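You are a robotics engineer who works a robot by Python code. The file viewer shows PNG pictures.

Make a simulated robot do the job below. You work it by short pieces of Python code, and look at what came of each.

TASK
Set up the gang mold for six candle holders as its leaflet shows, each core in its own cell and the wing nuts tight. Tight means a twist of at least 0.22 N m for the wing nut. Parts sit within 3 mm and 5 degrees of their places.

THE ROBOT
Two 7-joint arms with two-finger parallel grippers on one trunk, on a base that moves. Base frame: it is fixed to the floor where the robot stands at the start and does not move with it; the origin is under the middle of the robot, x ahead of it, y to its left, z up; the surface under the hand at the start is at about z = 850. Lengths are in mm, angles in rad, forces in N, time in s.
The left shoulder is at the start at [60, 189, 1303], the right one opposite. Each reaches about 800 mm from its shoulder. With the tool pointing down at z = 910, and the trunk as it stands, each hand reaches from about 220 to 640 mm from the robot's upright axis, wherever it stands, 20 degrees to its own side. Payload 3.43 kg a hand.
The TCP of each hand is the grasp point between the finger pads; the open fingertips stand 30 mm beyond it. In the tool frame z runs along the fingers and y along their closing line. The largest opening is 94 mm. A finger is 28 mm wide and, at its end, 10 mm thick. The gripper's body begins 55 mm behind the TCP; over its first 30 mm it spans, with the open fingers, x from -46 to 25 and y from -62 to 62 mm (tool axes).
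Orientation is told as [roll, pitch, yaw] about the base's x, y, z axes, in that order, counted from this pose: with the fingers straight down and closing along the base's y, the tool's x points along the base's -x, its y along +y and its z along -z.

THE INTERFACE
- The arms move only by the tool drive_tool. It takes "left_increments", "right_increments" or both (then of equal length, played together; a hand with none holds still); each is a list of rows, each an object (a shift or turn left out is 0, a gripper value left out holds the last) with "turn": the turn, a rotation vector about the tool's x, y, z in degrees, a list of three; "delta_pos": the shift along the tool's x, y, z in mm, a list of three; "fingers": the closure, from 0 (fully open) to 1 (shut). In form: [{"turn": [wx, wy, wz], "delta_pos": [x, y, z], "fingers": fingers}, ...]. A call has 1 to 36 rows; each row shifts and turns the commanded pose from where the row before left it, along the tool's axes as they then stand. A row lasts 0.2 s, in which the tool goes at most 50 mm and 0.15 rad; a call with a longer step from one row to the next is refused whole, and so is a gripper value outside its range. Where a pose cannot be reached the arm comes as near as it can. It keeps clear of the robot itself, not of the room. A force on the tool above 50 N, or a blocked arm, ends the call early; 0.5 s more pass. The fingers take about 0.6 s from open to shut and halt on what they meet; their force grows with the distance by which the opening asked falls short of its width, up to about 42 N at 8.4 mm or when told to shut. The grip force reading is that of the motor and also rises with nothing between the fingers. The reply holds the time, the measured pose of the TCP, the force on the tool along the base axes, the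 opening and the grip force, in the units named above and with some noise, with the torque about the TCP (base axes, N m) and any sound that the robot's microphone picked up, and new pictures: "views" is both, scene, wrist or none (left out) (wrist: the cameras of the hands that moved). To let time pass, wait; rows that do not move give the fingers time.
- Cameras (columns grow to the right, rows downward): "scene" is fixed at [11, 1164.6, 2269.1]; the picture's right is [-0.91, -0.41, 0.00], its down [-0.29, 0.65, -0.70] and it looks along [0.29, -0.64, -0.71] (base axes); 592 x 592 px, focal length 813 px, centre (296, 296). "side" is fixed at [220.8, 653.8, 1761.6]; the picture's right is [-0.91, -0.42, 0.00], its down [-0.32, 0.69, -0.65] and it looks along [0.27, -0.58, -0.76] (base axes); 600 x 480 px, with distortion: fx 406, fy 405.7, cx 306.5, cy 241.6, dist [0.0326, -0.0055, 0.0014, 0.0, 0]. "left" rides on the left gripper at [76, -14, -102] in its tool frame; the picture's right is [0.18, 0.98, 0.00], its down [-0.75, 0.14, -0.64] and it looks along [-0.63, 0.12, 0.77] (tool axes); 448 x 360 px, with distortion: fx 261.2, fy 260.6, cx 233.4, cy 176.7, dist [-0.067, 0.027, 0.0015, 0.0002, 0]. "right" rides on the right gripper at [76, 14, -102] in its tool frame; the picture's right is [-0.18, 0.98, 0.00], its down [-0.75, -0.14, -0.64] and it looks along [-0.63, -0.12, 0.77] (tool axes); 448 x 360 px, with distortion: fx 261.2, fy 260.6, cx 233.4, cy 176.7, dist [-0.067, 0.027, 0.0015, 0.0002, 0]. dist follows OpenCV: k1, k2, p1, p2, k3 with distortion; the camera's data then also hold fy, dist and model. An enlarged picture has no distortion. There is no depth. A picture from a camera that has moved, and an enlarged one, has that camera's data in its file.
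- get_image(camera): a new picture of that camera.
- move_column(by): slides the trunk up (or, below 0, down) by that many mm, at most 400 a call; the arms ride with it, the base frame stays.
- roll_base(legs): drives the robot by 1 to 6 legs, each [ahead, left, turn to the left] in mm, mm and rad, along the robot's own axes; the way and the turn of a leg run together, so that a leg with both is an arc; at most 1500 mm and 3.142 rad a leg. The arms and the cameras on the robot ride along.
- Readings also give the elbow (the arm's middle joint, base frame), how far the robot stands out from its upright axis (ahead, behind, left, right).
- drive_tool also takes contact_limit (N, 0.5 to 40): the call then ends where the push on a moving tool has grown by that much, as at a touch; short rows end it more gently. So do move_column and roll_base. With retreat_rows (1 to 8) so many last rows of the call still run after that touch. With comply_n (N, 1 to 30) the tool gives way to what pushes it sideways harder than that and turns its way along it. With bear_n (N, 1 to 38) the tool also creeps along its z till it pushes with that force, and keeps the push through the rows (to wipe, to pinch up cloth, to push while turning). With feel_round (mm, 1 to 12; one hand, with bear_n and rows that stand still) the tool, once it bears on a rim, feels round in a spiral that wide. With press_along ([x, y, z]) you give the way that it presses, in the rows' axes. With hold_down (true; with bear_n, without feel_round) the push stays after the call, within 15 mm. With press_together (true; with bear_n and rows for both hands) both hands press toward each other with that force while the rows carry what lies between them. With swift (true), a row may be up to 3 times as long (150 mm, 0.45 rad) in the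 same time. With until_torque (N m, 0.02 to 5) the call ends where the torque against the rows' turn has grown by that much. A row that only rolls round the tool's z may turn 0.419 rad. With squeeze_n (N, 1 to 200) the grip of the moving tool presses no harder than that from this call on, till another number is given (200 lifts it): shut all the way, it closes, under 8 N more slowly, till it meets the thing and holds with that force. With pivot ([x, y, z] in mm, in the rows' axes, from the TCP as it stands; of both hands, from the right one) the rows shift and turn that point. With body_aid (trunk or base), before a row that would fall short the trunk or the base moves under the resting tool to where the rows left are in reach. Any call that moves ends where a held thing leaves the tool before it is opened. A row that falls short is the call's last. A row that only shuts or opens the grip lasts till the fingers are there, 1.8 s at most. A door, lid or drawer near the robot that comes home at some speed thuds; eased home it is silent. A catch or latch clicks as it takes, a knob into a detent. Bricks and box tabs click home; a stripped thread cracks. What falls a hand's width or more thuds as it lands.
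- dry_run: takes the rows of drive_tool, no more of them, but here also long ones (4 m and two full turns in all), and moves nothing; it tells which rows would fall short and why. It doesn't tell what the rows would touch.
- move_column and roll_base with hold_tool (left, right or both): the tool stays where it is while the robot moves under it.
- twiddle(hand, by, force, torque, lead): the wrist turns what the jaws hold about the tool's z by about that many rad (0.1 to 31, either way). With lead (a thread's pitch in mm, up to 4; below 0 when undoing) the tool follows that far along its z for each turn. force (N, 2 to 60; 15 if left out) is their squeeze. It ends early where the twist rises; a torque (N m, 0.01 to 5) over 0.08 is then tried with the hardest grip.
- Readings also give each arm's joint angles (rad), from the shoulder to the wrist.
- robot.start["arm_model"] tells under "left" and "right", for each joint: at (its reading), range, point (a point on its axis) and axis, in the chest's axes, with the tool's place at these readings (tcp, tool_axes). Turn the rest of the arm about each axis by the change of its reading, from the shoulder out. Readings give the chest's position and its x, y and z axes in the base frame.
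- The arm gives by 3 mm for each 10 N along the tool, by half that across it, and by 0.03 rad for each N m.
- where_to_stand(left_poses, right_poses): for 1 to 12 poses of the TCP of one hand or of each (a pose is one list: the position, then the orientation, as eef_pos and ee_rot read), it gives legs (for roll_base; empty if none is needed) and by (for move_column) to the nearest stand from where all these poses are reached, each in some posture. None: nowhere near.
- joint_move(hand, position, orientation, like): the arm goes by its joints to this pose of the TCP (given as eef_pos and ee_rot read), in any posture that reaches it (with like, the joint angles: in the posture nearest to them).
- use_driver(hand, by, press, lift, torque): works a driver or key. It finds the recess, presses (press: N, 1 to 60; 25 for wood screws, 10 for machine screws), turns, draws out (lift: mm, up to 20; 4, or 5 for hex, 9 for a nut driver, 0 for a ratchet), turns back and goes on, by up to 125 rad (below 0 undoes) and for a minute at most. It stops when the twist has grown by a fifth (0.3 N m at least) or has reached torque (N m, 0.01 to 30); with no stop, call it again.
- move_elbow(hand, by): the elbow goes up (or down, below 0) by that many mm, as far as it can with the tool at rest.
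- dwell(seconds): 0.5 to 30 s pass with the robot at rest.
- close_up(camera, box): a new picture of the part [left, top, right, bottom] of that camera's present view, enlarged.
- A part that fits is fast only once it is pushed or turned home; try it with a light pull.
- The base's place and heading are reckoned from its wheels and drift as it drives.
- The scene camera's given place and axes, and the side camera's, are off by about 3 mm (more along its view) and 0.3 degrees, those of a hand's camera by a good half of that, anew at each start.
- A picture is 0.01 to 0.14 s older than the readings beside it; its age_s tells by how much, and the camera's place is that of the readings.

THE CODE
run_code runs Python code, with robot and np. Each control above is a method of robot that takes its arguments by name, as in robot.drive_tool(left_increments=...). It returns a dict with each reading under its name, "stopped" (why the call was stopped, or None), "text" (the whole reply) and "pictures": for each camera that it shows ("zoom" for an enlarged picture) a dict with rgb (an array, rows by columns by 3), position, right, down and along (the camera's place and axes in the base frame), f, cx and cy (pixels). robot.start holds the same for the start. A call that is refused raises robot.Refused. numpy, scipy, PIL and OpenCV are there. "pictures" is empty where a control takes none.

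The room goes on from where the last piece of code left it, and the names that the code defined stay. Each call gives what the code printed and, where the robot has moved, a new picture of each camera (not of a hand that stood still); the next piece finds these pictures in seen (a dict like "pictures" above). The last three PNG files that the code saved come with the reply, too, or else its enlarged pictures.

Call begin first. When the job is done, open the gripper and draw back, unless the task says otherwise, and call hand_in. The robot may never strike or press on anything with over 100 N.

Request:
begin()

```text
The code runs in /workdir/runs/start0.
t: 0.0
left_eef_pos: [348.2, 40.4, 1183.3]
left_ee_rot: [-0.001, 0.004, 0.0]
left_wrist_force: [-0.1, 0.0, 0.3]
left_torque: [-0.02, -0.01, 0.0]
left_width: 93.8
left_grip_force: 0.0
left_joint angles: [-0.476, 0.248, 0.18, 2.089, 0.0, 0.625, 0.475]
left_elbow: [182.0, 127.4, 1586.2]
right_eef_pos: [320.7, -261.4, 1139.9]
right_ee_rot: [-0.001, 0.001, -0.002]
right_wrist_force: [-0.7, -1.0, 0.4]
right_torque: [0.0, -0.04, 0.01]
right_width: 94.2
right_grip_force: 0.0
right_joint angles: [0.271, 0.162, 0.342, 2.239, 0.0, 0.398, -0.271]
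right_elbow: [190.8, -224.9, 1582.6]
trunk travel left (down, up): [-875.0, 115.0]
robot x, y, heading: [-0.3, 0.3, -0.003]
stands out: [402.0, 230.0, 276.0, 323.0]
chest position: [2.5, 0.5, 1302.9]
chest axes: [[1.0, 0.0, -0.001], [0.0, 1.0, 0.0006], [0.001, -0.0006, 1.0]]
at 0 s; pictures: scene, right, left, side
```

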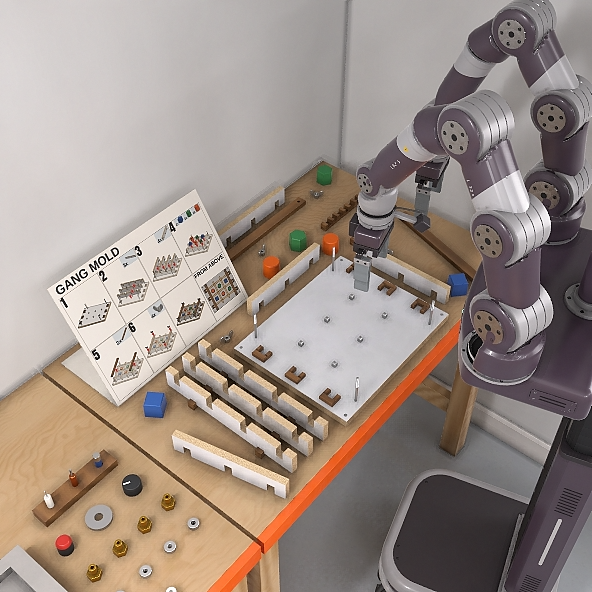

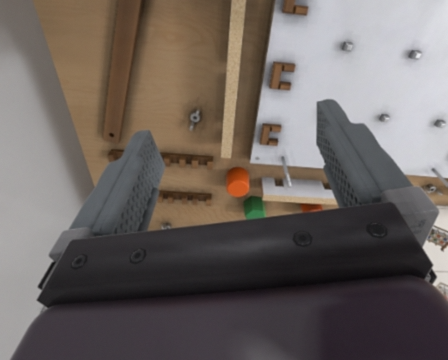

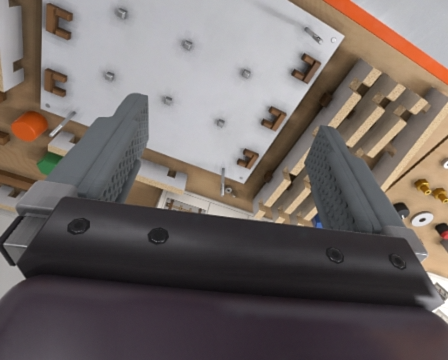

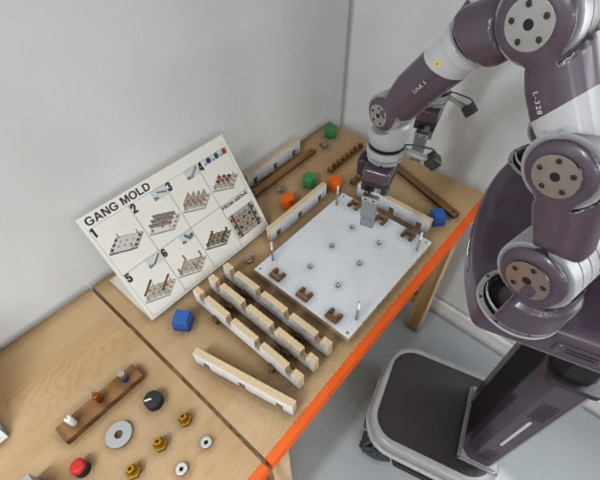

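```python
import cv2
from PIL import Image
def save(img,name):
    Image.fromarray(np.asarray(img).astype(np.uint8)).save(name)
r=robot.close_up(camera="scene",box=[40,180,260,410])
print(r['text'])
z=r['pictures']['zoom']; print(z['rgb'].shape, {k:v for k,v in z.items() if k!='rgb'})
save(z['rgb'],'a.png')
r=robot.close_up(camera="side",box=[70,125,280,325])
z=r['pictures']['zoom'];save(z['rgb'],'b.png')
print(robot.start.keys())
print(robot.start['arm_model'])
print({k:{a:b for a,b in v.items() if a!='rgb'} for k,v in robot.start['pictures'].items()})
```

```text
2.57 times; it has an f, cx and cy of its own
(592, 592, 3) {'position': array([  11. , 1164.6, 2269.1]), 'right': array([-0.9131, -0.4078,  0.    ]), 'down': array([-0.291 ,  0.6515, -0.7006]), 'along': array([ 0.2857, -0.6397, -0.7135]), 'f': 2093.2, 'cx': 671.8, 'cy': 298.6, 'age_s': 0.04}
dict_keys(['stopped', 'text', 't', 'left_eef_pos', 'left_ee_rot', 'left_wrist_force', 'left_torque', 'left_width', 'left_grip_force', 'left_joint angles', 'left_elbow', 'right_eef_pos', 'right_ee_rot', 'right_wrist_force', 'right_torque', 'right_width', 'right_grip_force', 'right_joint angles', 'right_elbow', 'trunk travel left (down, up)', 'robot x, y, heading', 'stands out', 'chest position', 'chest axes', 'pictures', 'arm_model'])
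{'left': {'at': [-0.47613, 0.24801, 0.17977, 2.08829, 0.0007, 0.62518, 0.47525], 'range': [[-2.25147, 2.25147], [-0.31416, 2.70526], [-0.45379, 1.65806], [0.03491, 2.56563], [-2.86234, 2.86234], [-2.00713, 0.95993], [-3.00197, 3.00197]], 'point': [[58.7, 189.6, -99.7], [58.6, 189.6, 0.3], [93.1, 171.9, 154.3], [179.6, 127.3, 284.5], [249.6, 91.1, 234.7], [345.5, 41.7, 85.7], [345.6, 41.6, 15.7]], 'axis': [[-0.001, 0.0006, 1.0], [0.4583, 0.8888, -0.0001], [0.4583, 0.8888, -0.0001], [0.4583, 0.8888, -0.0001], [-0.5212, 0.2688, 0.81], [0.4578, 0.889, -0.0005], [-0.001, 0.0011, 1.0]], 'slides': [False, False, False, False, False, False, False], 'tcp': [345.7, 41.5, -119.3], 'tool_axes': [[-1.0, 0.0003, -0.001], [0.0003, 1.0, -0.0011], [0.001, -0.0011, -1.0]]}, 'right': {'at': [0.27, 0.16284, 0.34226, 2.23908, 0.0, 0.39741, -0.27018], 'range': [[-2.25147, 2.25147], [-0.31416, 2.70526], [-0.45379, 1.65806], [0.03491, 2.56563], [-2.86234, 2.86234], [-2.00713, 0.95993], [-3.00197, 3.00197]], 'point': [[58.7, -188.1, -99.4], [58.6, -188.0, 0.6], [83.3, -194.8, 157.3], [186.4, -223.3, 279.6], [249.6, -240.8, 213.3], [318.4, -259.9, 43.7], [318.5, -260.0, -26.3]], 'axis': [[0.001, -0.0006, -1.0], [0.2668, 0.9638, -0.0003], [0.2668, 0.9638, -0.0003], [0.2668, 0.9638, -0.0003], [0.374, -0.1038, -0.9216], [0.2667, 0.9638, -0.0003], [0.0011, -0.0006, -1.0]], 'slides': [False, False, False, False, False, False, False], 'tcp': [318.6, -260.1, -161.3], 'tool_axes': [[-1.0, -0.0001, -0.0011], [-0.0001, 1.0, -0.0006], [0.0011, -0.0006, -1.0]]}}
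{'scene': {'position': array([  11. , 1164.6, 2269.1]), 'right': array([-0.9131, -0.4078,  0.    ]), 'down': array([-0.291 ,  0.6515, -0.7006]), 'along': array([ 0.2857, -0.6397, -0.7135]), 'f': 813.3, 'cx': 296.0, 'cy': 296.0, 'age_s': 0.04}, 'right': {'position': array([ 242.3, -246.5, 1242.3]), 'right': array([1.848e-01, 9.827e-01, 5.000e-04]), 'down': array([ 0.7542, -0.1421,  0.6412]), 'along': array([ 0.6302, -0.1181, -0.7674]), 'f': 261.2, 'cx': 233.4, 'cy': 176.7, 'fy': 260.6, 'dist': array([-0.067 ,  0.027 ,  0.0015,  0.0002,  0.    ]), 'model': 'radial', 'age_s': 0.041}, 'left': {'position': array([ 272.6,   24.2, 1284.9]), 'right': array([-1.835e-01,  9.831e-01,  5.000e-04]), 'down': array([0.7539, 0.1404, 0.6417]), 'along': array([ 0.6307,  0.1181, -0.767 ]), 'f': 261.2, 'cx': 233.4, 'cy': 176.7, 'fy': 260.6, 'dist': array([-0.067 ,  0.027 ,  0.0015,  0.0002,  0.    ]), 'model': 'radial', 'age_s': 0.028}, 'side': {'position': array([ 220.8,  653.8, 1761.6]), 'right': array([-0.9066, -0.422 ,  0.    ]), 'down': array([-0.3225,  0.6928, -0.645 ]), 'along': array([ 0.2722, -0.5848, -0.7642]), 'f': 406.0, 'cx': 306.5, 'cy': 241.6, 'fy': 405.7, 'dist': array([ 0.0326, -0.0055,  0.0014,  0.    ,  0.    ]), 'model': 'radial', 'age_s': 0.032}}
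at 0 s; pictures: a.png, b.png
```

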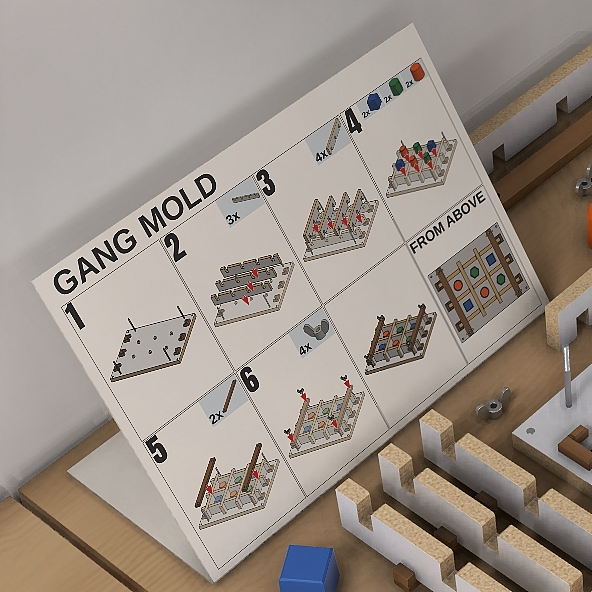

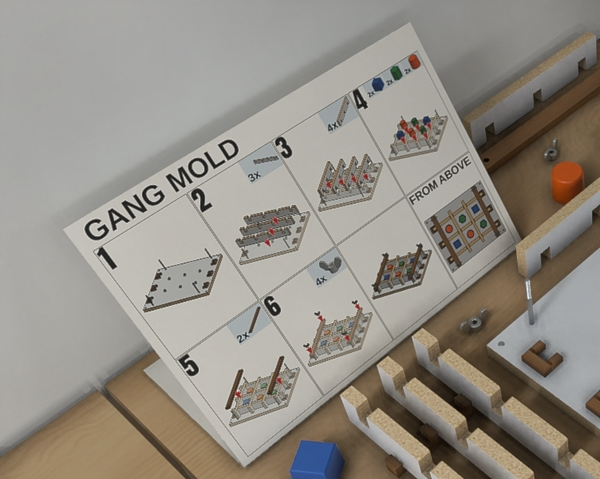

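```python
def zoom(cam,box,name=None):
    r=robot.close_up(camera=cam,box=[float(b) for b in box])
    z=r['pictures']['zoom']
    if name: save(z['rgb'],name)
    return z
z=zoom('scene',[190,260,250,320],'a.png')
z=zoom('scene',[165,195,230,260],'b.png')
z=zoom('scene',[105,235,190,320],'c.png')
```

```text
at 0 s; pictures: a.png, b.png, c.png
```

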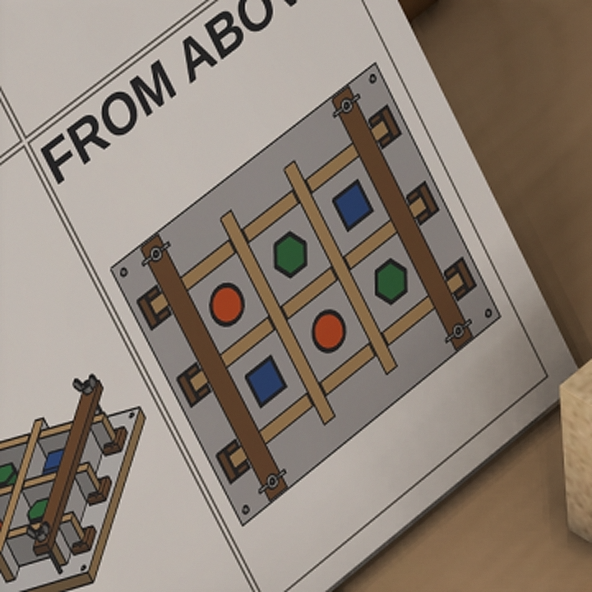

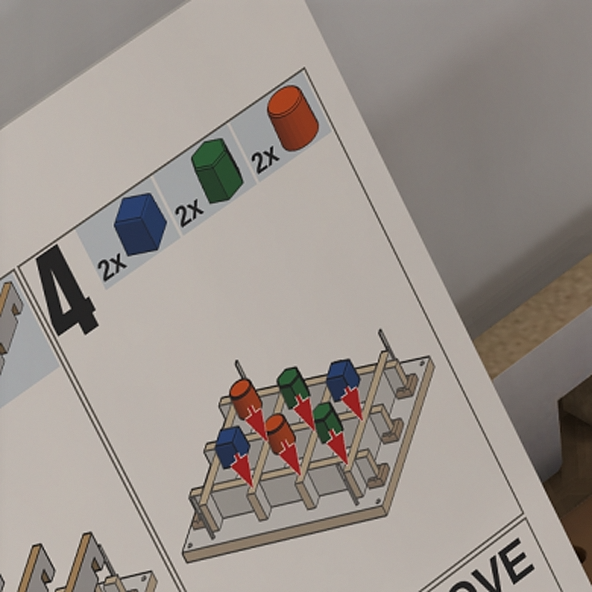

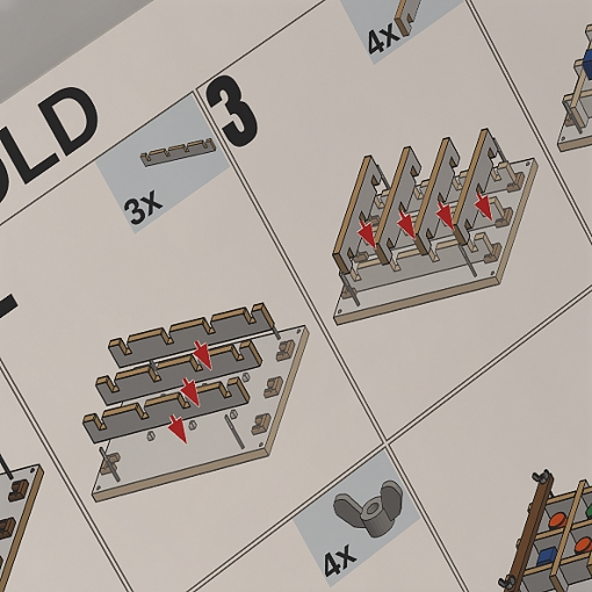

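```python
z=zoom('scene',[95,315,185,405],'a.png')
z=zoom('scene',[160,280,220,340],'b.png')
z=zoom('scene',[65,275,130,340],'c.png')
```

```text
at 0 s; pictures: a.png, b.png, c.png
```

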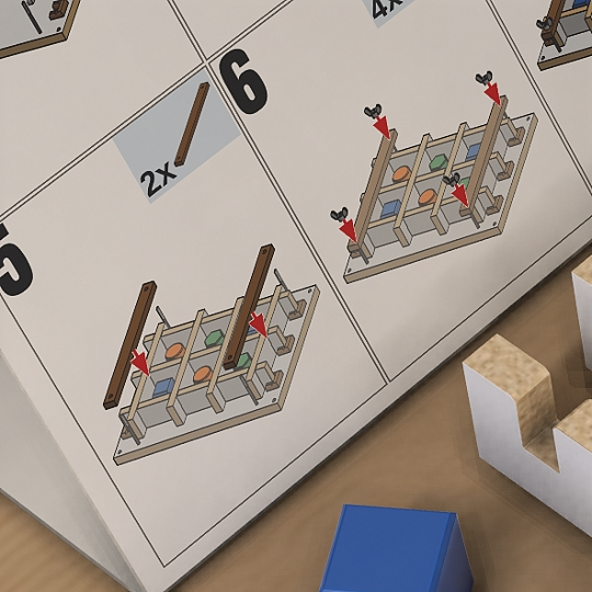

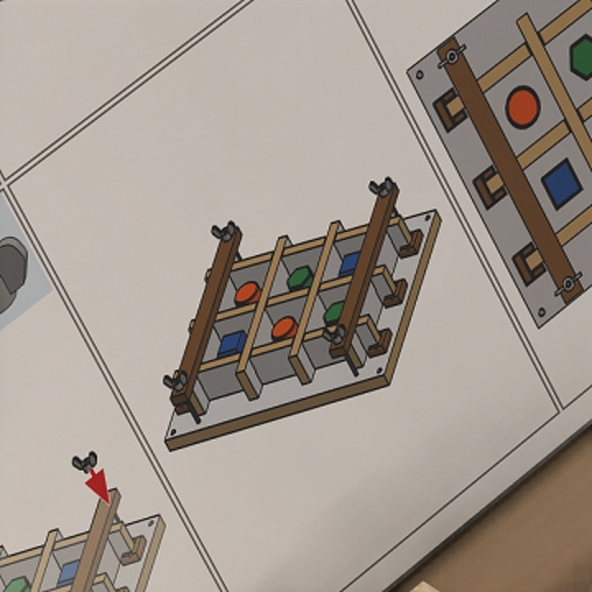

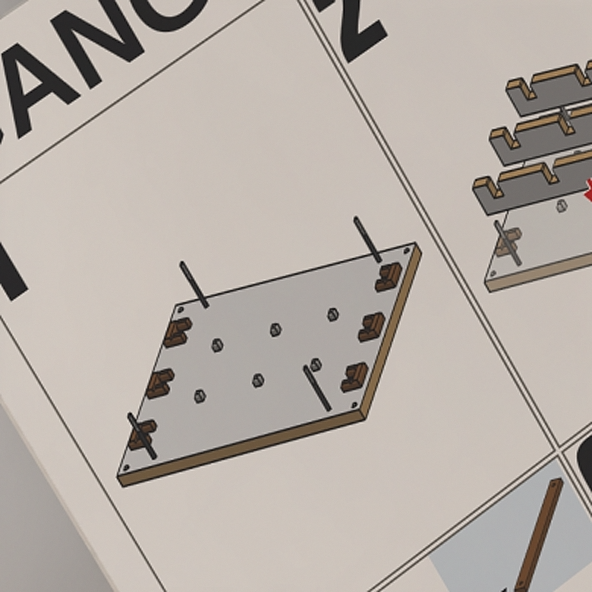

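```python
z=zoom('scene',[210,145,370,305],'a.png')
z=zoom('scene',[320,190,480,350],'b.png')
z=zoom('scene',[135,310,345,520],'c.png')
```

```text
at 0 s; pictures: a.png, b.png, c.png
```

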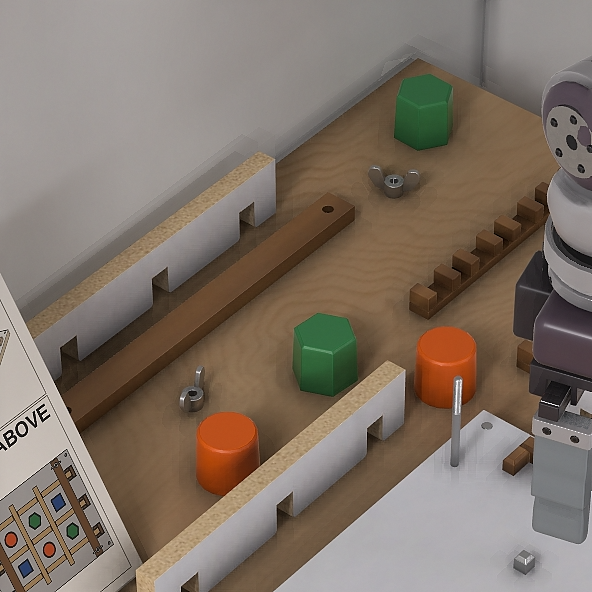

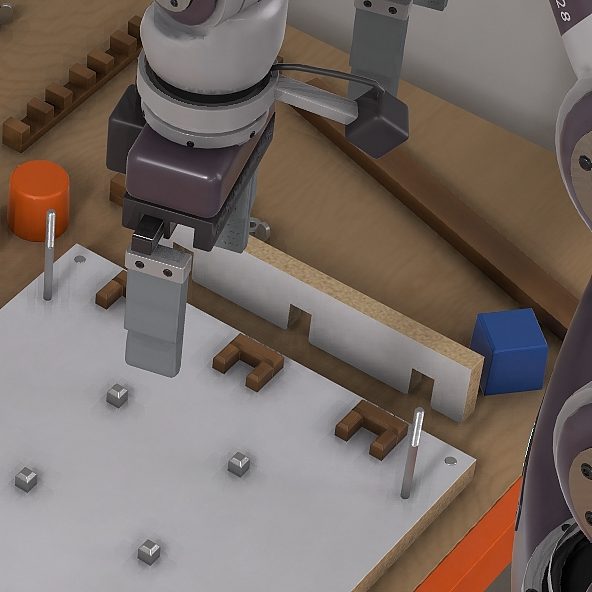

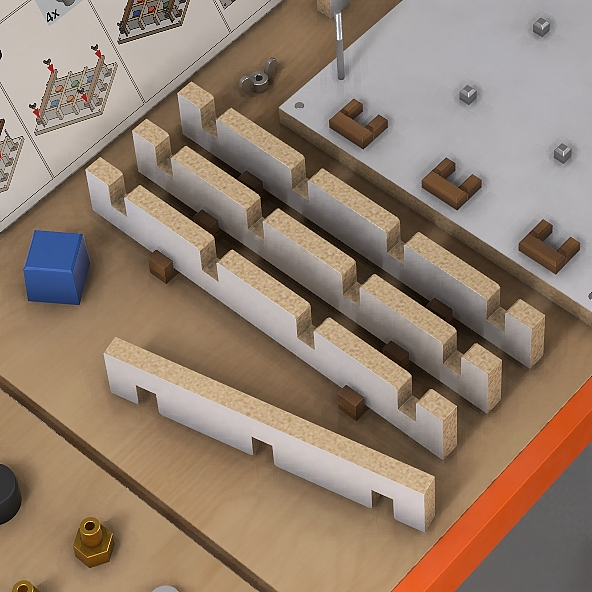

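```python
from scipy.spatial.transform import Rotation as Rot
np.set_printoptions(precision=2,suppress=True,linewidth=160)
R0=np.diag([-1.,1,-1])
def rpy2R(r): return Rot.from_euler('xyz',r).as_matrix()@R0
def R2rpy(R): return Rot.from_matrix(R@R0.T).as_euler('xyz')
def camK(c): return np.array([[c['f'],0,c['cx']],[0,c.get('fy',c['f']),c['cy']],[0,0,1.]])
def camR(c):
    M=np.array([c['right'],c['down'],c['along']],float)
    u,s,vt=np.linalg.svd(M); return u@vt
def ray(c,uv):
    uv=np.array(uv,float).reshape(-1,1,2)
    d=c.get('dist',None)
    n=cv2.undistortPoints(uv,camK(c),np.array(d,float) if d is not None else None).reshape(-1,2)
    v=np.c_[n,np.ones(len(n))]@camR(c)
    return v/np.linalg.norm(v,axis=1)[:,None]
def bp(c,uv,z):
    v=ray(c,uv); p=np.array(c['position'],float)
    o=p+v*((z-p[2])/v[:,2])[:,None]
    return o[0] if np.ndim(uv)==1 else o
def proj(c,P):
    P=np.array(P,float); one=P.ndim==1; P=P.reshape(-1,3)
    Q=(P-np.array(c['position']))@camR(c).T
    d=c.get('dist',None)
    uv,_=cv2.projectPoints(Q,np.zeros(3),np.zeros(3),camK(c),np.array(d,float) if d is not None else None)
    uv=uv.reshape(-1,2); return uv[0] if one else uv
def tri(obs):
    A=np.zeros((3,3));b=np.zeros(3)
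    for c,uv in obs:
        v=ray(c,uv)[0];M=np.eye(3)-np.outer(v,v);A+=M;b+=M@np.array(c['position'])
    P=np.linalg.solve(A,b)
    return P,[np.round(proj(c,P)-np.array(uv),1) for c,uv in obs]
def ortho(c,x0,x1,y0,y1,z,s=2.0,grid=None):
    # top view: image up = +x, image right = -y
    xs=x1-(np.arange(int((x1-x0)*s))+.5)/s; ys=y1-(np.arange(int((y1-y0)*s))+.5)/s
    X,Y=np.meshgrid(xs,ys,indexing='ij')
    P=np.c_[X.ravel(),Y.ravel(),np.full(X.size,z)]
    Q=(P-np.array(c['position']))@camR(c).T
    xn=Q[:,0]/Q[:,2];yn=Q[:,1]/Q[:,2]
    d=c.get('dist',None)
    if d is not None:
        r2=xn*xn+yn*yn;k=1+d[0]*r2+d[1]*r2*r2
        xn,yn=xn*k+2*d[2]*xn*yn+d[3]*(r2+2*xn*xn),yn*k+d[2]*(r2+2*yn*yn)+2*d[3]*xn*yn
    u=xn*c['f']+c['cx'];v=yn*c.get('fy',c['f'])+c['cy']
    u[Q[:,2]<1]=-10
    im=cv2.remap(c['rgb'],u.reshape(X.shape).astype(np.float32),v.reshape(X.shape).astype(np.float32),cv2.INTER_CUBIC)
    if grid:
        im=im.copy()
        for x in np.arange(np.ceil(x0/grid)*grid,x1,grid):
            r_=int((x1-x)*s);ov=im.copy();cv2.line(ov,(0,r_),(im.shape[1],r_),(0,255,255),1);im=cv2.addWeighted(ov,.35,im,.65,0);cv2.putText(im,str(int(x)),(2,r_-2),0,.4,(255,255,0),1)
        for y in np.arange(np.ceil(y0/grid)*grid,y1,grid):
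            c_=int((y1-y)*s);ov=im.copy();cv2.line(ov,(c_,0),(c_,im.shape[0]),(0,255,255),1);im=cv2.addWeighted(ov,.35,im,.65,0);cv2.putText(im,str(int(y)),(c_+2,12),0,.4,(255,255,0),1)
    return im
P0=robot.start['pictures']
z=zoom('scene',[120,140,490,510])
save(ortho(z,150,900,-600,600,868,1.0,100),'a.png')
z=zoom('side',[150,110,490,420])
save(ortho(z,150,900,-600,600,868,1.0,100),'b.png')
```

```text
at 0 s; pictures: a.png, b.png
```

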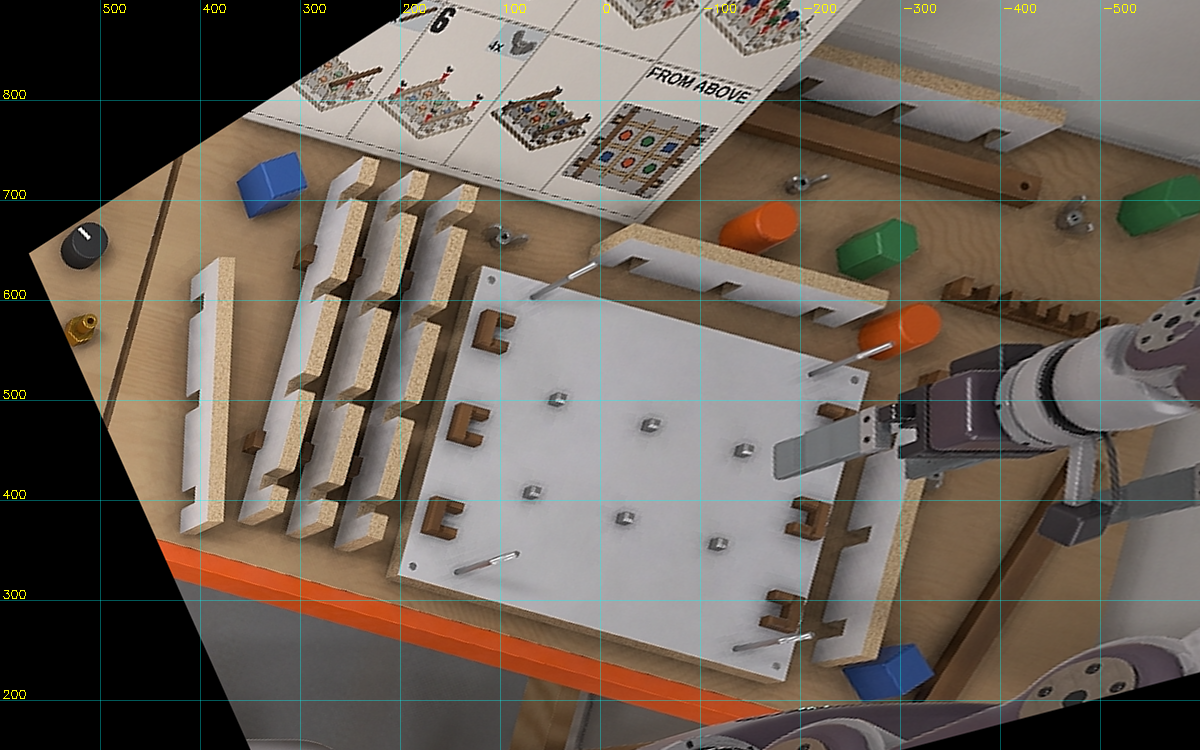

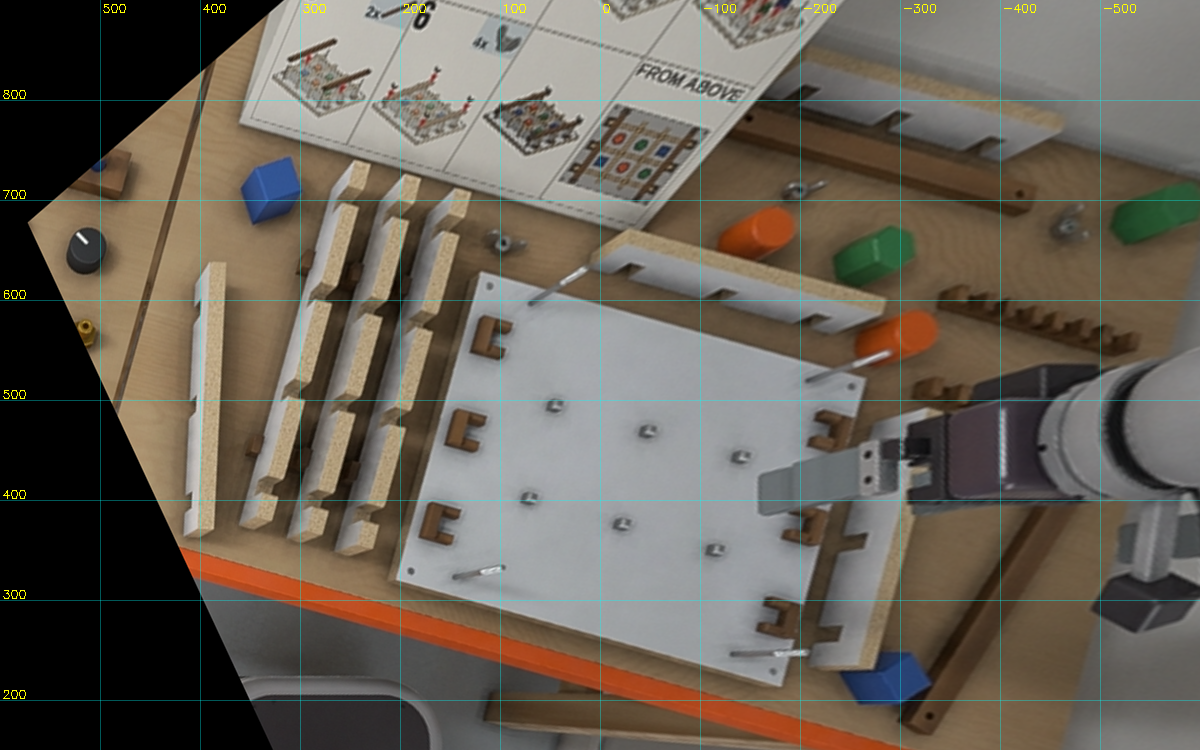

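```python
import time
S={'last':robot.start}
def upd(r):
    if 'left_eef_pos' in r or 'right_eef_pos' in r:
        d=dict(S['last']); d.update(r); S['last']=d
    return r
def pose(h):
    r=S['last']; return np.array(r[h+'_eef_pos'],float), rpy2R(r[h+'_ee_rot'])
def Rz(d): return Rot.from_euler('z',d,degrees=True).as_matrix()
def Rdown(yaw,pitch=0,roll=0): return Rot.from_euler('xyz',[roll,pitch,yaw],degrees=True).as_matrix()@R0
def mkrows(p0,R0_,p1,R1,step=30,astep=7,n=None,ease=False):
    rv=Rot.from_matrix(R0_.T@R1).as_rotvec(); ang=np.degrees(np.linalg.norm(rv)); d=np.linalg.norm(p1-p0)
    if n is None: n=max(1,int(np.ceil(max(d/step,ang/astep))))
    ts=np.linspace(0,1,n+1)
    rows=[];pp=p0;RR=R0_
    for t in ts[1:]:
        p=p0+(p1-p0)*t; R=R0_@Rot.from_rotvec(rv*t).as_matrix()
        rows.append({'delta_pos':[float(a) for a in RR.T@(p-pp)],'turn':[float(a) for a in np.degrees(Rot.from_matrix(RR.T@R).as_rotvec())]})
        pp=p;RR=R
    return rows
def st(h):
    r=S['last']
    print(h,'t',r['t'],'pos',np.array(r[h+'_eef_pos']),'rpy',np.degrees(r[h+'_ee_rot']),'F',r[h+'_wrist_force'],'T',r[h+'_torque'],'w',r[h+'_width'],'gf',r[h+'_grip_force'],'stop',r['stopped'])
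z=zoom('scene',[230,300,592,592],'a.png')
z=zoom('side',[300,150,600,480],'b.png')
p,R=pose('left')
r=robot.dry_run(left_increments=mkrows(p,R,np.array([400,200,1150.]),Rdown(0,25)))
print(r['text'])
r=robot.where_to_stand(right_poses=[[770,-300,890,0,0,-1.83],[690,-550,890,0,0,0]]);print(r['text'])
```

```text
left hand would fall short: row 5, 6 (row 5: joint 6 at its end (1 is at the shoulder); short by 9.0 mm and 0.017 rad; the last pose is in reach with the trunk moved by 100.0 mm; with body_aid the robot looks for a place from which the rows are in reach)
legs: [[225.0, -150.0, 0.0]]
by: -100.0
at 0 s; pictures: scene, side, a.png, b.png
```

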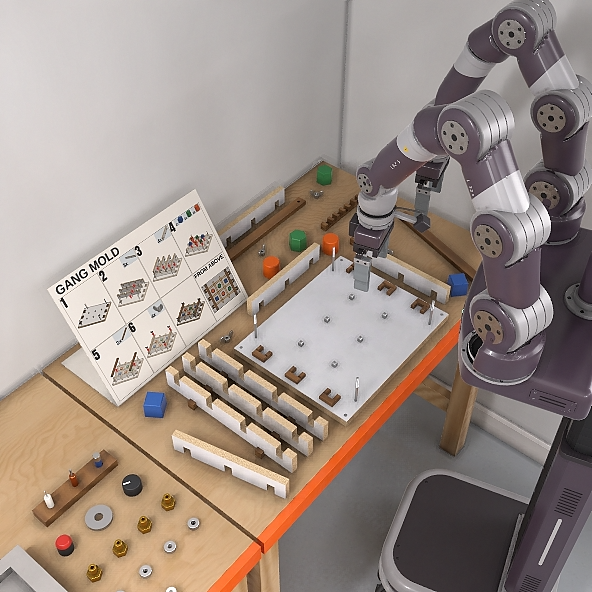

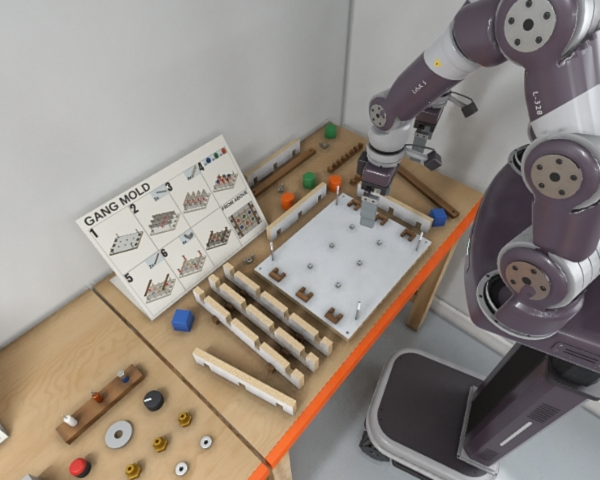

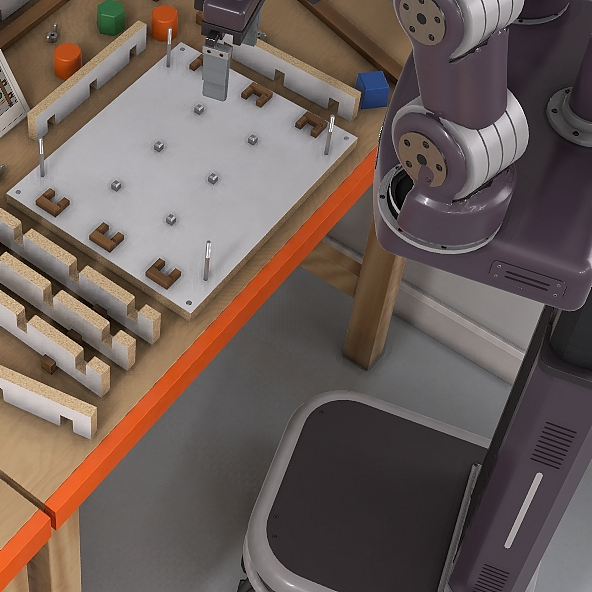

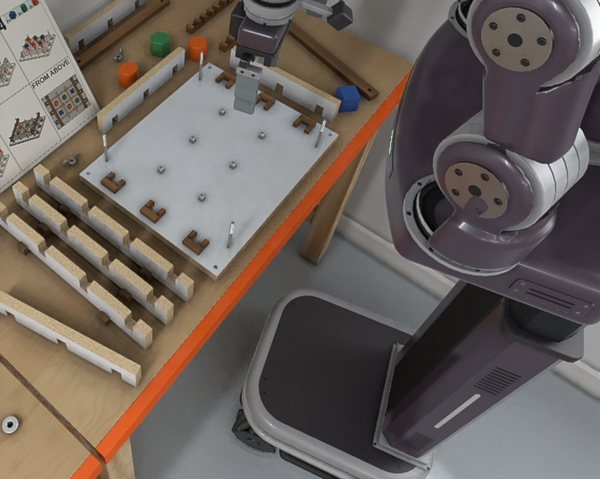

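```python
sc=P0['scene'];sd=P0['side']
TH=-15.2
def T(P):
    return np.array(P)@Rz(TH)   # base -> table axes
print('right leg foot',bp(sc,[455,456],0),T(bp(sc,[455,456],0)), T(bp(sc,[441,447],0)),T(bp(sc,[466,446],0)))
print(tri([(sc,[455,456]),(sd,[415,332])]))
print('table corner', tri([(sc,[328,161]),(sd,[331,122])]), T(bp(sc,[328,161],850)))
print('front edge',T(bp(sc,[264,541],850)),T(bp(sc,[460,322],850)),T(bp(sd,[480,190],850)))
print('base corner',tri([(sc,[428,473]),(sd,[405,352])]),tri([(sc,[386,565]),(sd,[368,425])]))
print('left leg', T(bp(sc,[270,570],780)))
print('column', tri([(sc,[521,513]),(sd,[471,390])]))
print('chest',tri([(sc,[468,366]),(sd,[478,330])]))
print('leaflet', [ (T(tri([(sc,a),(sd,b)])[0]),tri([(sc,a),(sd,b)])[1]) for a,b in [([47,287],[74,221]),([196,188],[222,134]),([119,404],[152,319]),([247,303],[267,226])]])
z=zoom('scene',[230,300,592,592]); 
print(tri([(z,[191,315]),(zoom('side',[300,150,600,480]),[217,275])]))
```

```text
right leg foot [ 144.14 -411.28    0.  ] [ 246.93 -359.1     0.  ] [ 301.2  -359.89    0.  ] [ 239.23 -415.63    0.  ]
(array([ 142.73, -373.85,   50.28]), [array([-0.7,  0.4]), array([ 0.5, -0.3])])
table corner (array([ 762.93, -760.44,  763.94]), [array([-0.2, -0. ]), array([0.2, 0. ])]) [ 864.67 -439.17  850.  ]
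front edge [223.82 587.84 850.  ] [ 231.47 -131.28  850.  ] [ 247.03 -434.54  850.  ]
base corner (array([173.01, -98.62, 337.6 ]), [array([ 1.8, -1. ]), array([-1.3,  0.7])]) (array([203.98, 167.61, 254.89]), [array([-2. ,  0.4]), array([ 1.5, -0.2])])
left leg [200.87 599.7  780.  ]
column (array([-80.71, -70.79, 337.27]), [array([-2. ,  1.4]), array([ 1.6, -1. ])])
chest (array([ 107.66,  275.47, 1224.05]), [array([-5.8,  5.6]), array([ 7. , -5.9])])
leaflet [(array([ 827.06,  546.7 , 1109.11]), [array([0.3, 1.9]), array([-0.4, -1.7])]), (array([ 849.09,   99.67, 1082.65]), [array([-0.2,  0.4]), array([ 0.2, -0.4])]), (array([668.77, 547.28, 857.03]), [array([0.7, 0.8]), array([-0.6, -0.7])]), (array([732.79,  72.91, 753.32]), [array([-0.6, -0.9]), array([0.4, 0.7])])]
(array([321.88, 203.07, 867.7 ]), [array([ 1.4, -0.3]), array([-1.1,  0.2])])
at 0 s; pictures: 020_zoom.png, 021_zoom.png
```

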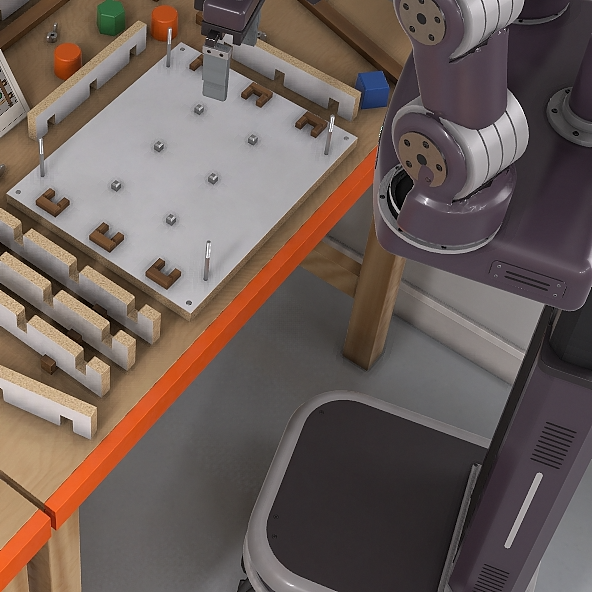

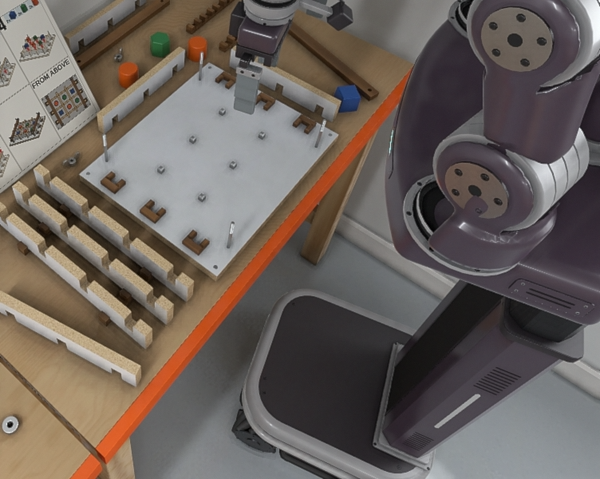

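```python
r=upd(robot.roll_base(legs=[[0,0,np.radians(-15.2)],[40,82,0]]))
print(r['text'])
```

```text
t: 2.5
left_eef_pos: [408.8, 18.6, 1181.4]
left_ee_rot: [-0.002, 0.002, -0.268]
left_wrist_force: [-0.7, 0.4, -0.1]
left_torque: [-0.02, 0.02, 0.01]
left_width: 93.8
left_grip_force: 0.1
left_joint angles: [-0.475, 0.25, 0.18, 2.087, 0.002, 0.627, 0.475]
left_elbow: [268.7, 143.7, 1586.2]
right_eef_pos: [302.1, -266.0, 1141.6]
right_ee_rot: [0.0, 0.005, -0.266]
right_wrist_force: [0.3, 0.7, 0.8]
right_torque: [0.0, 0.02, -0.02]
right_width: 94.2
right_grip_force: 0.1
right_joint angles: [0.271, 0.162, 0.342, 2.239, 0.0, 0.4, -0.271]
right_elbow: [185.4, -195.4, 1580.8]
trunk travel left (down, up): [-875.0, 115.0]
robot x, y, heading: [61.1, 73.2, -0.268]
stands out: [404.0, 264.0, 279.0, 321.0]
chest position: [63.2, 70.7, 1301.6]
chest axes: [[0.9645, -0.2639, -0.0023], [0.2639, 0.9645, -0.0016], [0.0026, 0.0009, 1.0]]
at 3 s; pictures: scene, right, left, side
```

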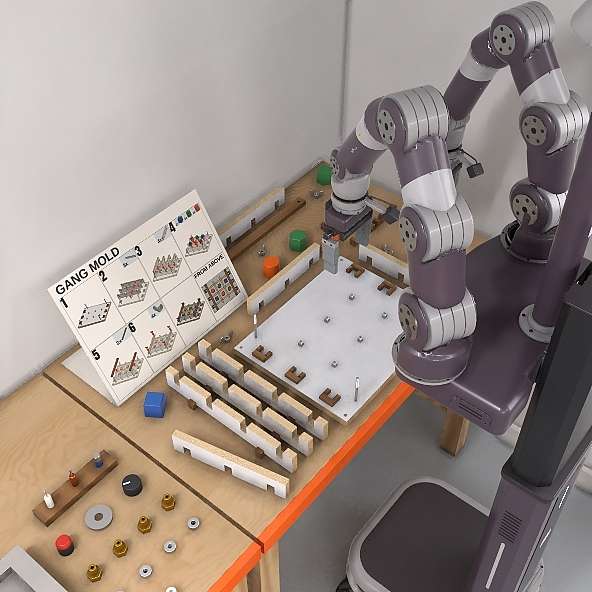

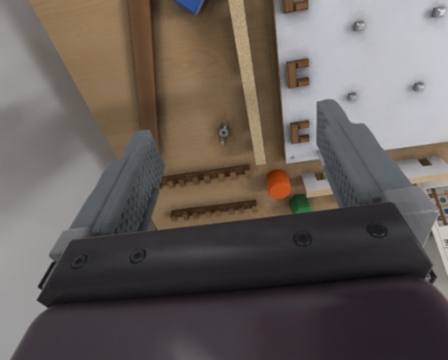

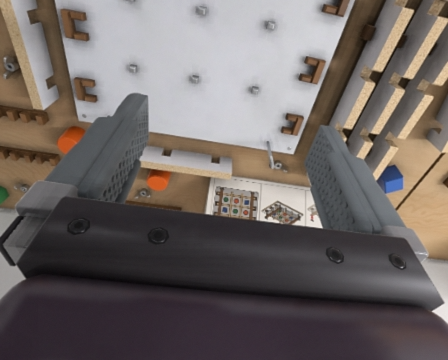

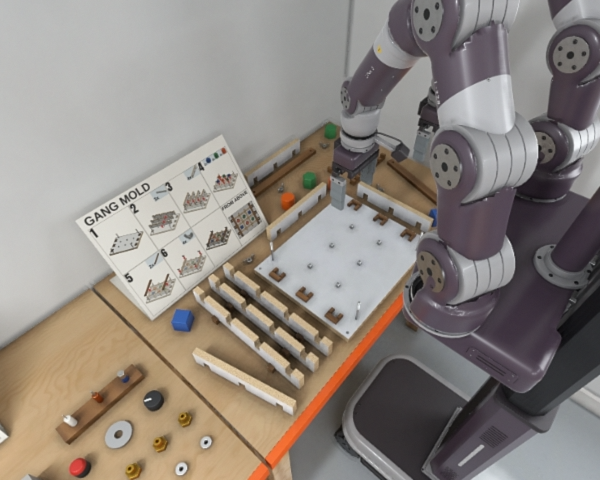

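```python
r=robot.get_image(camera='left'); print(r['text']); print(r.keys())
A=[]
for i in range(6):
    r=upd(robot.dwell(seconds=0.5))
    c=robot.get_image(camera='left')['pictures']['left']
    A.append(np.r_[r['left_eef_pos'],np.array(r['left_ee_rot'])*1000,c['position'],np.array(c['along'])*1000,np.array(r['left_joint angles'])*1000])
A=np.array(A);print(A);print(A.std(0))
print(r['text'])
z=zoom('left',[100,0,324,180],'a.png');print({k:v for k,v in z.items() if k!='rgb'},z['rgb'].shape)
```

```text
taken
dict_keys(['stopped', 'text', 'taken', 'pictures'])
[[ 407.8   15.7 1181.5    0.     1.  -268.   329.6   21.5 1283.4  638.8  -52.9 -767.6 -476.   250.   180.  2087.     0.   627.   475. ]
 [ 407.4   15.6 1181.6    2.     3.  -268.   329.2   21.3 1283.5  639.   -52.8 -767.4 -476.   248.   180.  2087.     0.   627.   475. ]
 [ 407.6   15.7 1181.5    1.     3.  -268.   329.3   21.4 1283.5  638.9  -52.9 -767.5 -476.   248.   180.  2087.     0.   627.   475. ]
 [ 407.6   15.7 1181.5    1.     3.  -268.   329.4   21.5 1283.5  638.8  -52.9 -767.5 -476.   248.   180.  2087.     0.   627.   475. ]
 [ 407.6   15.7 1181.5    1.     3.  -268.   329.4   21.5 1283.5  638.8  -52.9 -767.5 -476.   248.   180.  2087.     0.   627.   475. ]
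 [ 407.6   15.7 1181.5    1.     3.  -268.   329.4   21.5 1283.5  638.8  -52.9 -767.5 -476.   248.   180.  2087.     0.   627.   475. ]]
[0.12 0.04 0.04 0.58 0.75 0.   0.12 0.08 0.04 0.08 0.04 0.06 0.   0.75 0.   0.   0.   0.   0.  ]
t: 5.6
left_eef_pos: [407.6, 15.7, 1181.5]
left_ee_rot: [0.001, 0.003, -0.268]
left_wrist_force: [0.1, -0.9, -0.6]
left_mean force: [0.15, 0.14, -0.02]
left_torque: [0.0, 0.02, 0.0]
left_width: 93.8
left_grip_force: 0.1
left_joint angles: [-0.476, 0.248, 0.18, 2.087, 0.0, 0.627, 0.475]
left_elbow: [268.7, 143.7, 1586.2]
right_eef_pos: [300.5, -267.6, 1141.3]
right_ee_rot: [0.002, 0.001, -0.265]
right_wrist_force: [0.8, 0.7, -0.4]
right_mean force: [-0.28, 0.27, -0.38]
right_torque: [0.0, -0.01, -0.01]
right_width: 94.2
right_grip_force: 0.0
right_joint angles: [0.271, 0.162, 0.342, 2.239, 0.0, 0.4, -0.272]
right_elbow: [185.4, -195.4, 1580.8]
trunk travel left (down, up): [-875.0, 115.0]
robot x, y, heading: [60.9, 73.1, -0.268]
stands out: [402.0, 264.0, 276.0, 324.0]
chest position: [60.9, 68.9, 1301.8]
chest axes: [[0.9645, -0.2641, -0.001], [0.2641, 0.9645, 0.0006], [0.0008, -0.0009, 1.0]]
{'position': array([ 329.4,   21.5, 1283.5]), 'right': array([0.08, 1.  , 0.  ]), 'down': array([ 0.76, -0.06,  0.64]), 'along': array([ 0.64, -0.05, -0.77]), 'f': 498.5, 'cx': 266.9, 'cy': 352.0, 'age_s': 0.041} (358, 448, 3)
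at 6 s; pictures: scene, side, a.png
```

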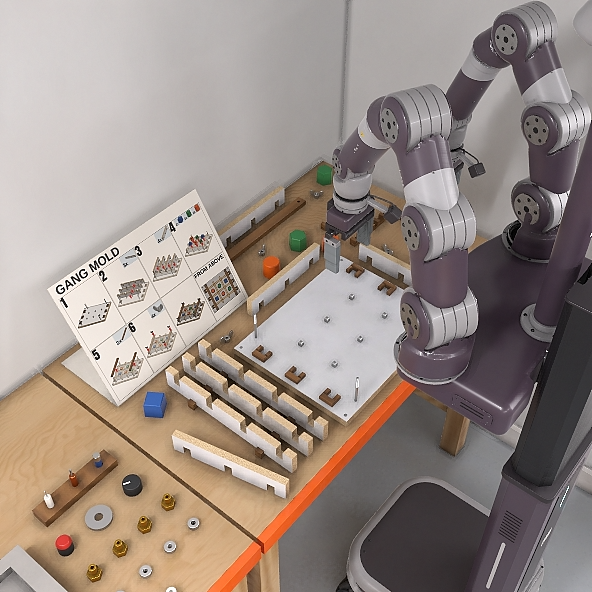

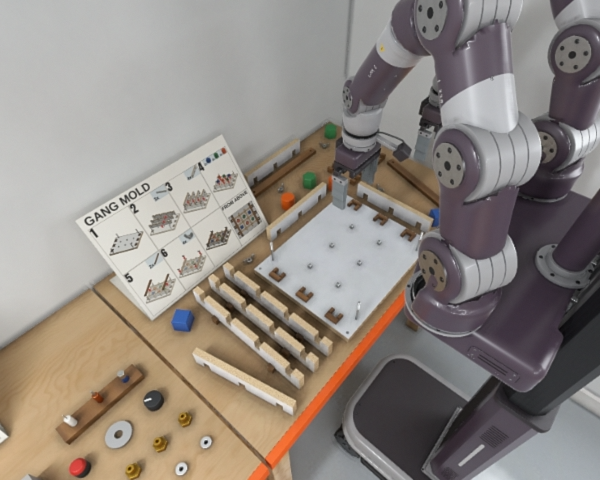

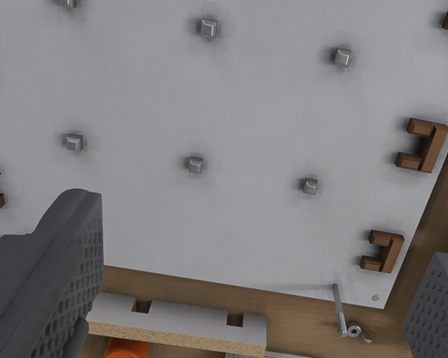

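```python
import copy,pickle
FR={'th':-15.2,'o':np.array([425.,-30,0])}   # work frame W in the reported base frame
def B2W(P): return (np.array(P,float)-FR['o'])@Rz(FR['th'])
def W2B(P): return np.array(P,float)@Rz(FR['th']).T+FR['o']
def wpose(h):
    p,R=pose(h); return B2W(p),Rz(FR['th']).T@R
def wst(h):
    r=S['last'];p,R=wpose(h)
    F=np.array(r[h+'_wrist_force'])@Rz(FR['th']);Tq=np.array(r[h+'_torque'])@Rz(FR['th'])
    print(h,'t',r['t'],'W',p,'rpy',np.degrees(R2rpy(R)),'F',F,'T',Tq,'w',r[h+'_width'],'gf',r[h+'_grip_force'],'stop',r['stopped'])
CAL={'left':(np.zeros(3),np.zeros(3)),'right':(np.zeros(3),np.zeros(3))}  # camera-frame correction (rotvec, shift)
def camW(c,h=None):
    d=dict(c); Rm=camR(c)@Rz(FR['th']); p=B2W(c['position'])
    d['raw']=(p.copy(),Rm.copy()); d['hand']=h
    if h in CAL:
        rv,t=CAL[h]; p=p+t@Rm; Rm=Rot.from_rotvec(rv).as_matrix()@Rm
    d['position']=p;d['right'],d['down'],d['along']=Rm
    return d
def hires(h,s=3,box=(0,0,448,240)):
    x0,y0,x1,y1=box; tw,th_=448/s,360/s
    nx=int(np.ceil((x1-x0-4)/(tw-8)));ny=int(np.ceil((y1-y0-4)/(th_-8)))
    if x1-x0<=tw: nx=1
    if y1-y0<=th_: ny=1
    xs=np.linspace(x0,max(x0,x1-tw),nx);ys=np.linspace(y0,max(y0,y1-th_),ny)
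    f=261.2*s;cx=(233.4-x0)*s+8*s*(x0<60);cy=(176.7-y0)*s+6*s*(y0<40)
    Wd=int((x1-x0)*s+8*s*(x0<60)+8*s*(x1>390));Hd=int((y1-y0)*s+6*s*(y0<40))
    acc=np.zeros((Hd,Wd,3));wt=np.zeros((Hd,Wd));cs=[]
    for y in ys:
        for x in xs:
            z=robot.close_up(camera=h,box=[float(x),float(y),float(min(448,x+tw)),float(min(360,y+th_))])['pictures']['zoom'];cs.append(z)
            k=f/z['f'];M=np.array([[k,0,cx-k*z['cx']],[0,k,cy-k*z['cy']]])
            hh,ww=z['rgb'].shape[:2]
            w=np.minimum.outer(np.minimum(np.arange(hh),np.arange(hh)[::-1]),np.minimum(np.arange(ww),np.arange(ww)[::-1])).astype(np.float32)
            w=np.clip(w-1,0,15)
            W_=cv2.warpAffine(w,M,(Wd,Hd));acc+=cv2.warpAffine(z['rgb'].astype(np.float32),M,(Wd,Hd),flags=cv2.INTER_CUBIC,borderMode=cv2.BORDER_REPLICATE)*W_[...,None];wt+=W_
    im=np.clip(acc/np.maximum(wt,1e-6)[...,None],0,255).astype(np.uint8)
    c={k:np.mean([z[k] for z in cs],0) for k in ('position','right','down','along')}
    c.update(rgb=im,f=f,cx=cx,cy=cy)
    c=camW(c,h);c['tool']=wpose(h)
    return c
def go(h,p,R,step=30,astep=7,n=None,fingers=None,dry=False,settle=0,quiet=False,**kw):
    p0,Ra=wpose(h); p=np.array(p,float)
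    rows=mkrows(p0,Ra,p,R,step,astep,n)
    if fingers is not None: rows[0]['fingers']=float(fingers)
    rows+=[{'delta_pos':[0,0,0]}]*settle
    if dry:
        print(robot.dry_run(**{h+'_increments':rows[:36]})['text']);return
    while rows:
        r=upd(robot.drive_tool(**{h+'_increments':rows[:36]},**kw));rows=rows[36:]
        if r['stopped']:break
    if not quiet: wst(h)
    return r
wst('left');wst('right')
go('left',[0,60,1100],Rdown(0),dry=True)
go('left',[0,60,1100],Rdown(0))
r=upd(robot.drive_tool(left_increments=[{'delta_pos':[0,0,0]}]*2));wst('left');print(r['text'])
t=time.time();c=hires('left');print(time.time()-t);save(c['rgb'],'a.png')
```

```text
left t 5.6 W [ -28.77   39.54 1181.5 ] rpy [ 0.06  0.17 -0.16] F [ 0.33 -0.84 -0.6 ] T [-0.01  0.02  0.  ] w 93.8 gf 0.1 stop None
right t 5.6 W [ -57.85 -261.93 1141.3 ] rpy [0.11 0.06 0.02] F [ 0.59  0.89 -0.4 ] T [ 0.   -0.01 -0.01] w 94.2 gf 0.0 stop None
every row is in reach
left t 7.2 W [  -1.41   61.27 1100.7 ] rpy [ 0.06  0.17 -0.16] F [-0.44  0.09 -0.2 ] T [-0.   -0.02 -0.01] w 93.8 gf 0.0 stop None
left t 7.7 W [  -1.39   61.18 1100.7 ] rpy [ 0.06  0.17 -0.16] F [-0.83  0.4   0.7 ] T [ 0.03 -0.   -0.01] w 93.8 gf 0.0 stop None
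t: 7.7
left_eef_pos: [439.7, 29.4, 1100.7]
left_ee_rot: [0.001, 0.003, -0.268]
left_wrist_force: [-0.7, 0.6, 0.7]
left_mean force: [-0.32, 0.12, -0.33]
left_torque: [0.03, -0.01, -0.01]
left_width: 93.8
left_grip_force: 0.0
left_joint angles: [-0.38, 0.447, 0.283, 2.004, 0.0, 0.408, 0.38]
left_elbow: [325.6, 114.6, 1540.7]
right_eef_pos: [300.6, -267.7, 1141.2]
right_ee_rot: [0.002, 0.001, -0.265]
right_wrist_force: [0.3, -0.9, 0.1]
right_mean force: [0.14, -0.01, -0.09]
right_torque: [-0.01, 0.01, 0.0]
right_width: 94.2
right_grip_force: 0.1
right_joint angles: [0.271, 0.162, 0.342, 2.239, 0.0, 0.398, -0.272]
right_elbow: [185.4, -195.4, 1580.8]
left joints allow a turn about the tool's z of: [3.316, -2.618]
trunk travel left (down, up): [-875.0, 115.0]
robot x, y, heading: [60.9, 73.1, -0.268]
stands out: [428.0, 264.0, 273.0, 324.0]
chest position: [61.2, 68.8, 1301.8]
chest axes: [[0.9645, -0.2641, -0.0013], [0.2641, 0.9645, 0.0006], [0.0011, -0.0009, 1.0]]
12.679869413375854
at 8 s; pictures: scene, left, side, a.png
```

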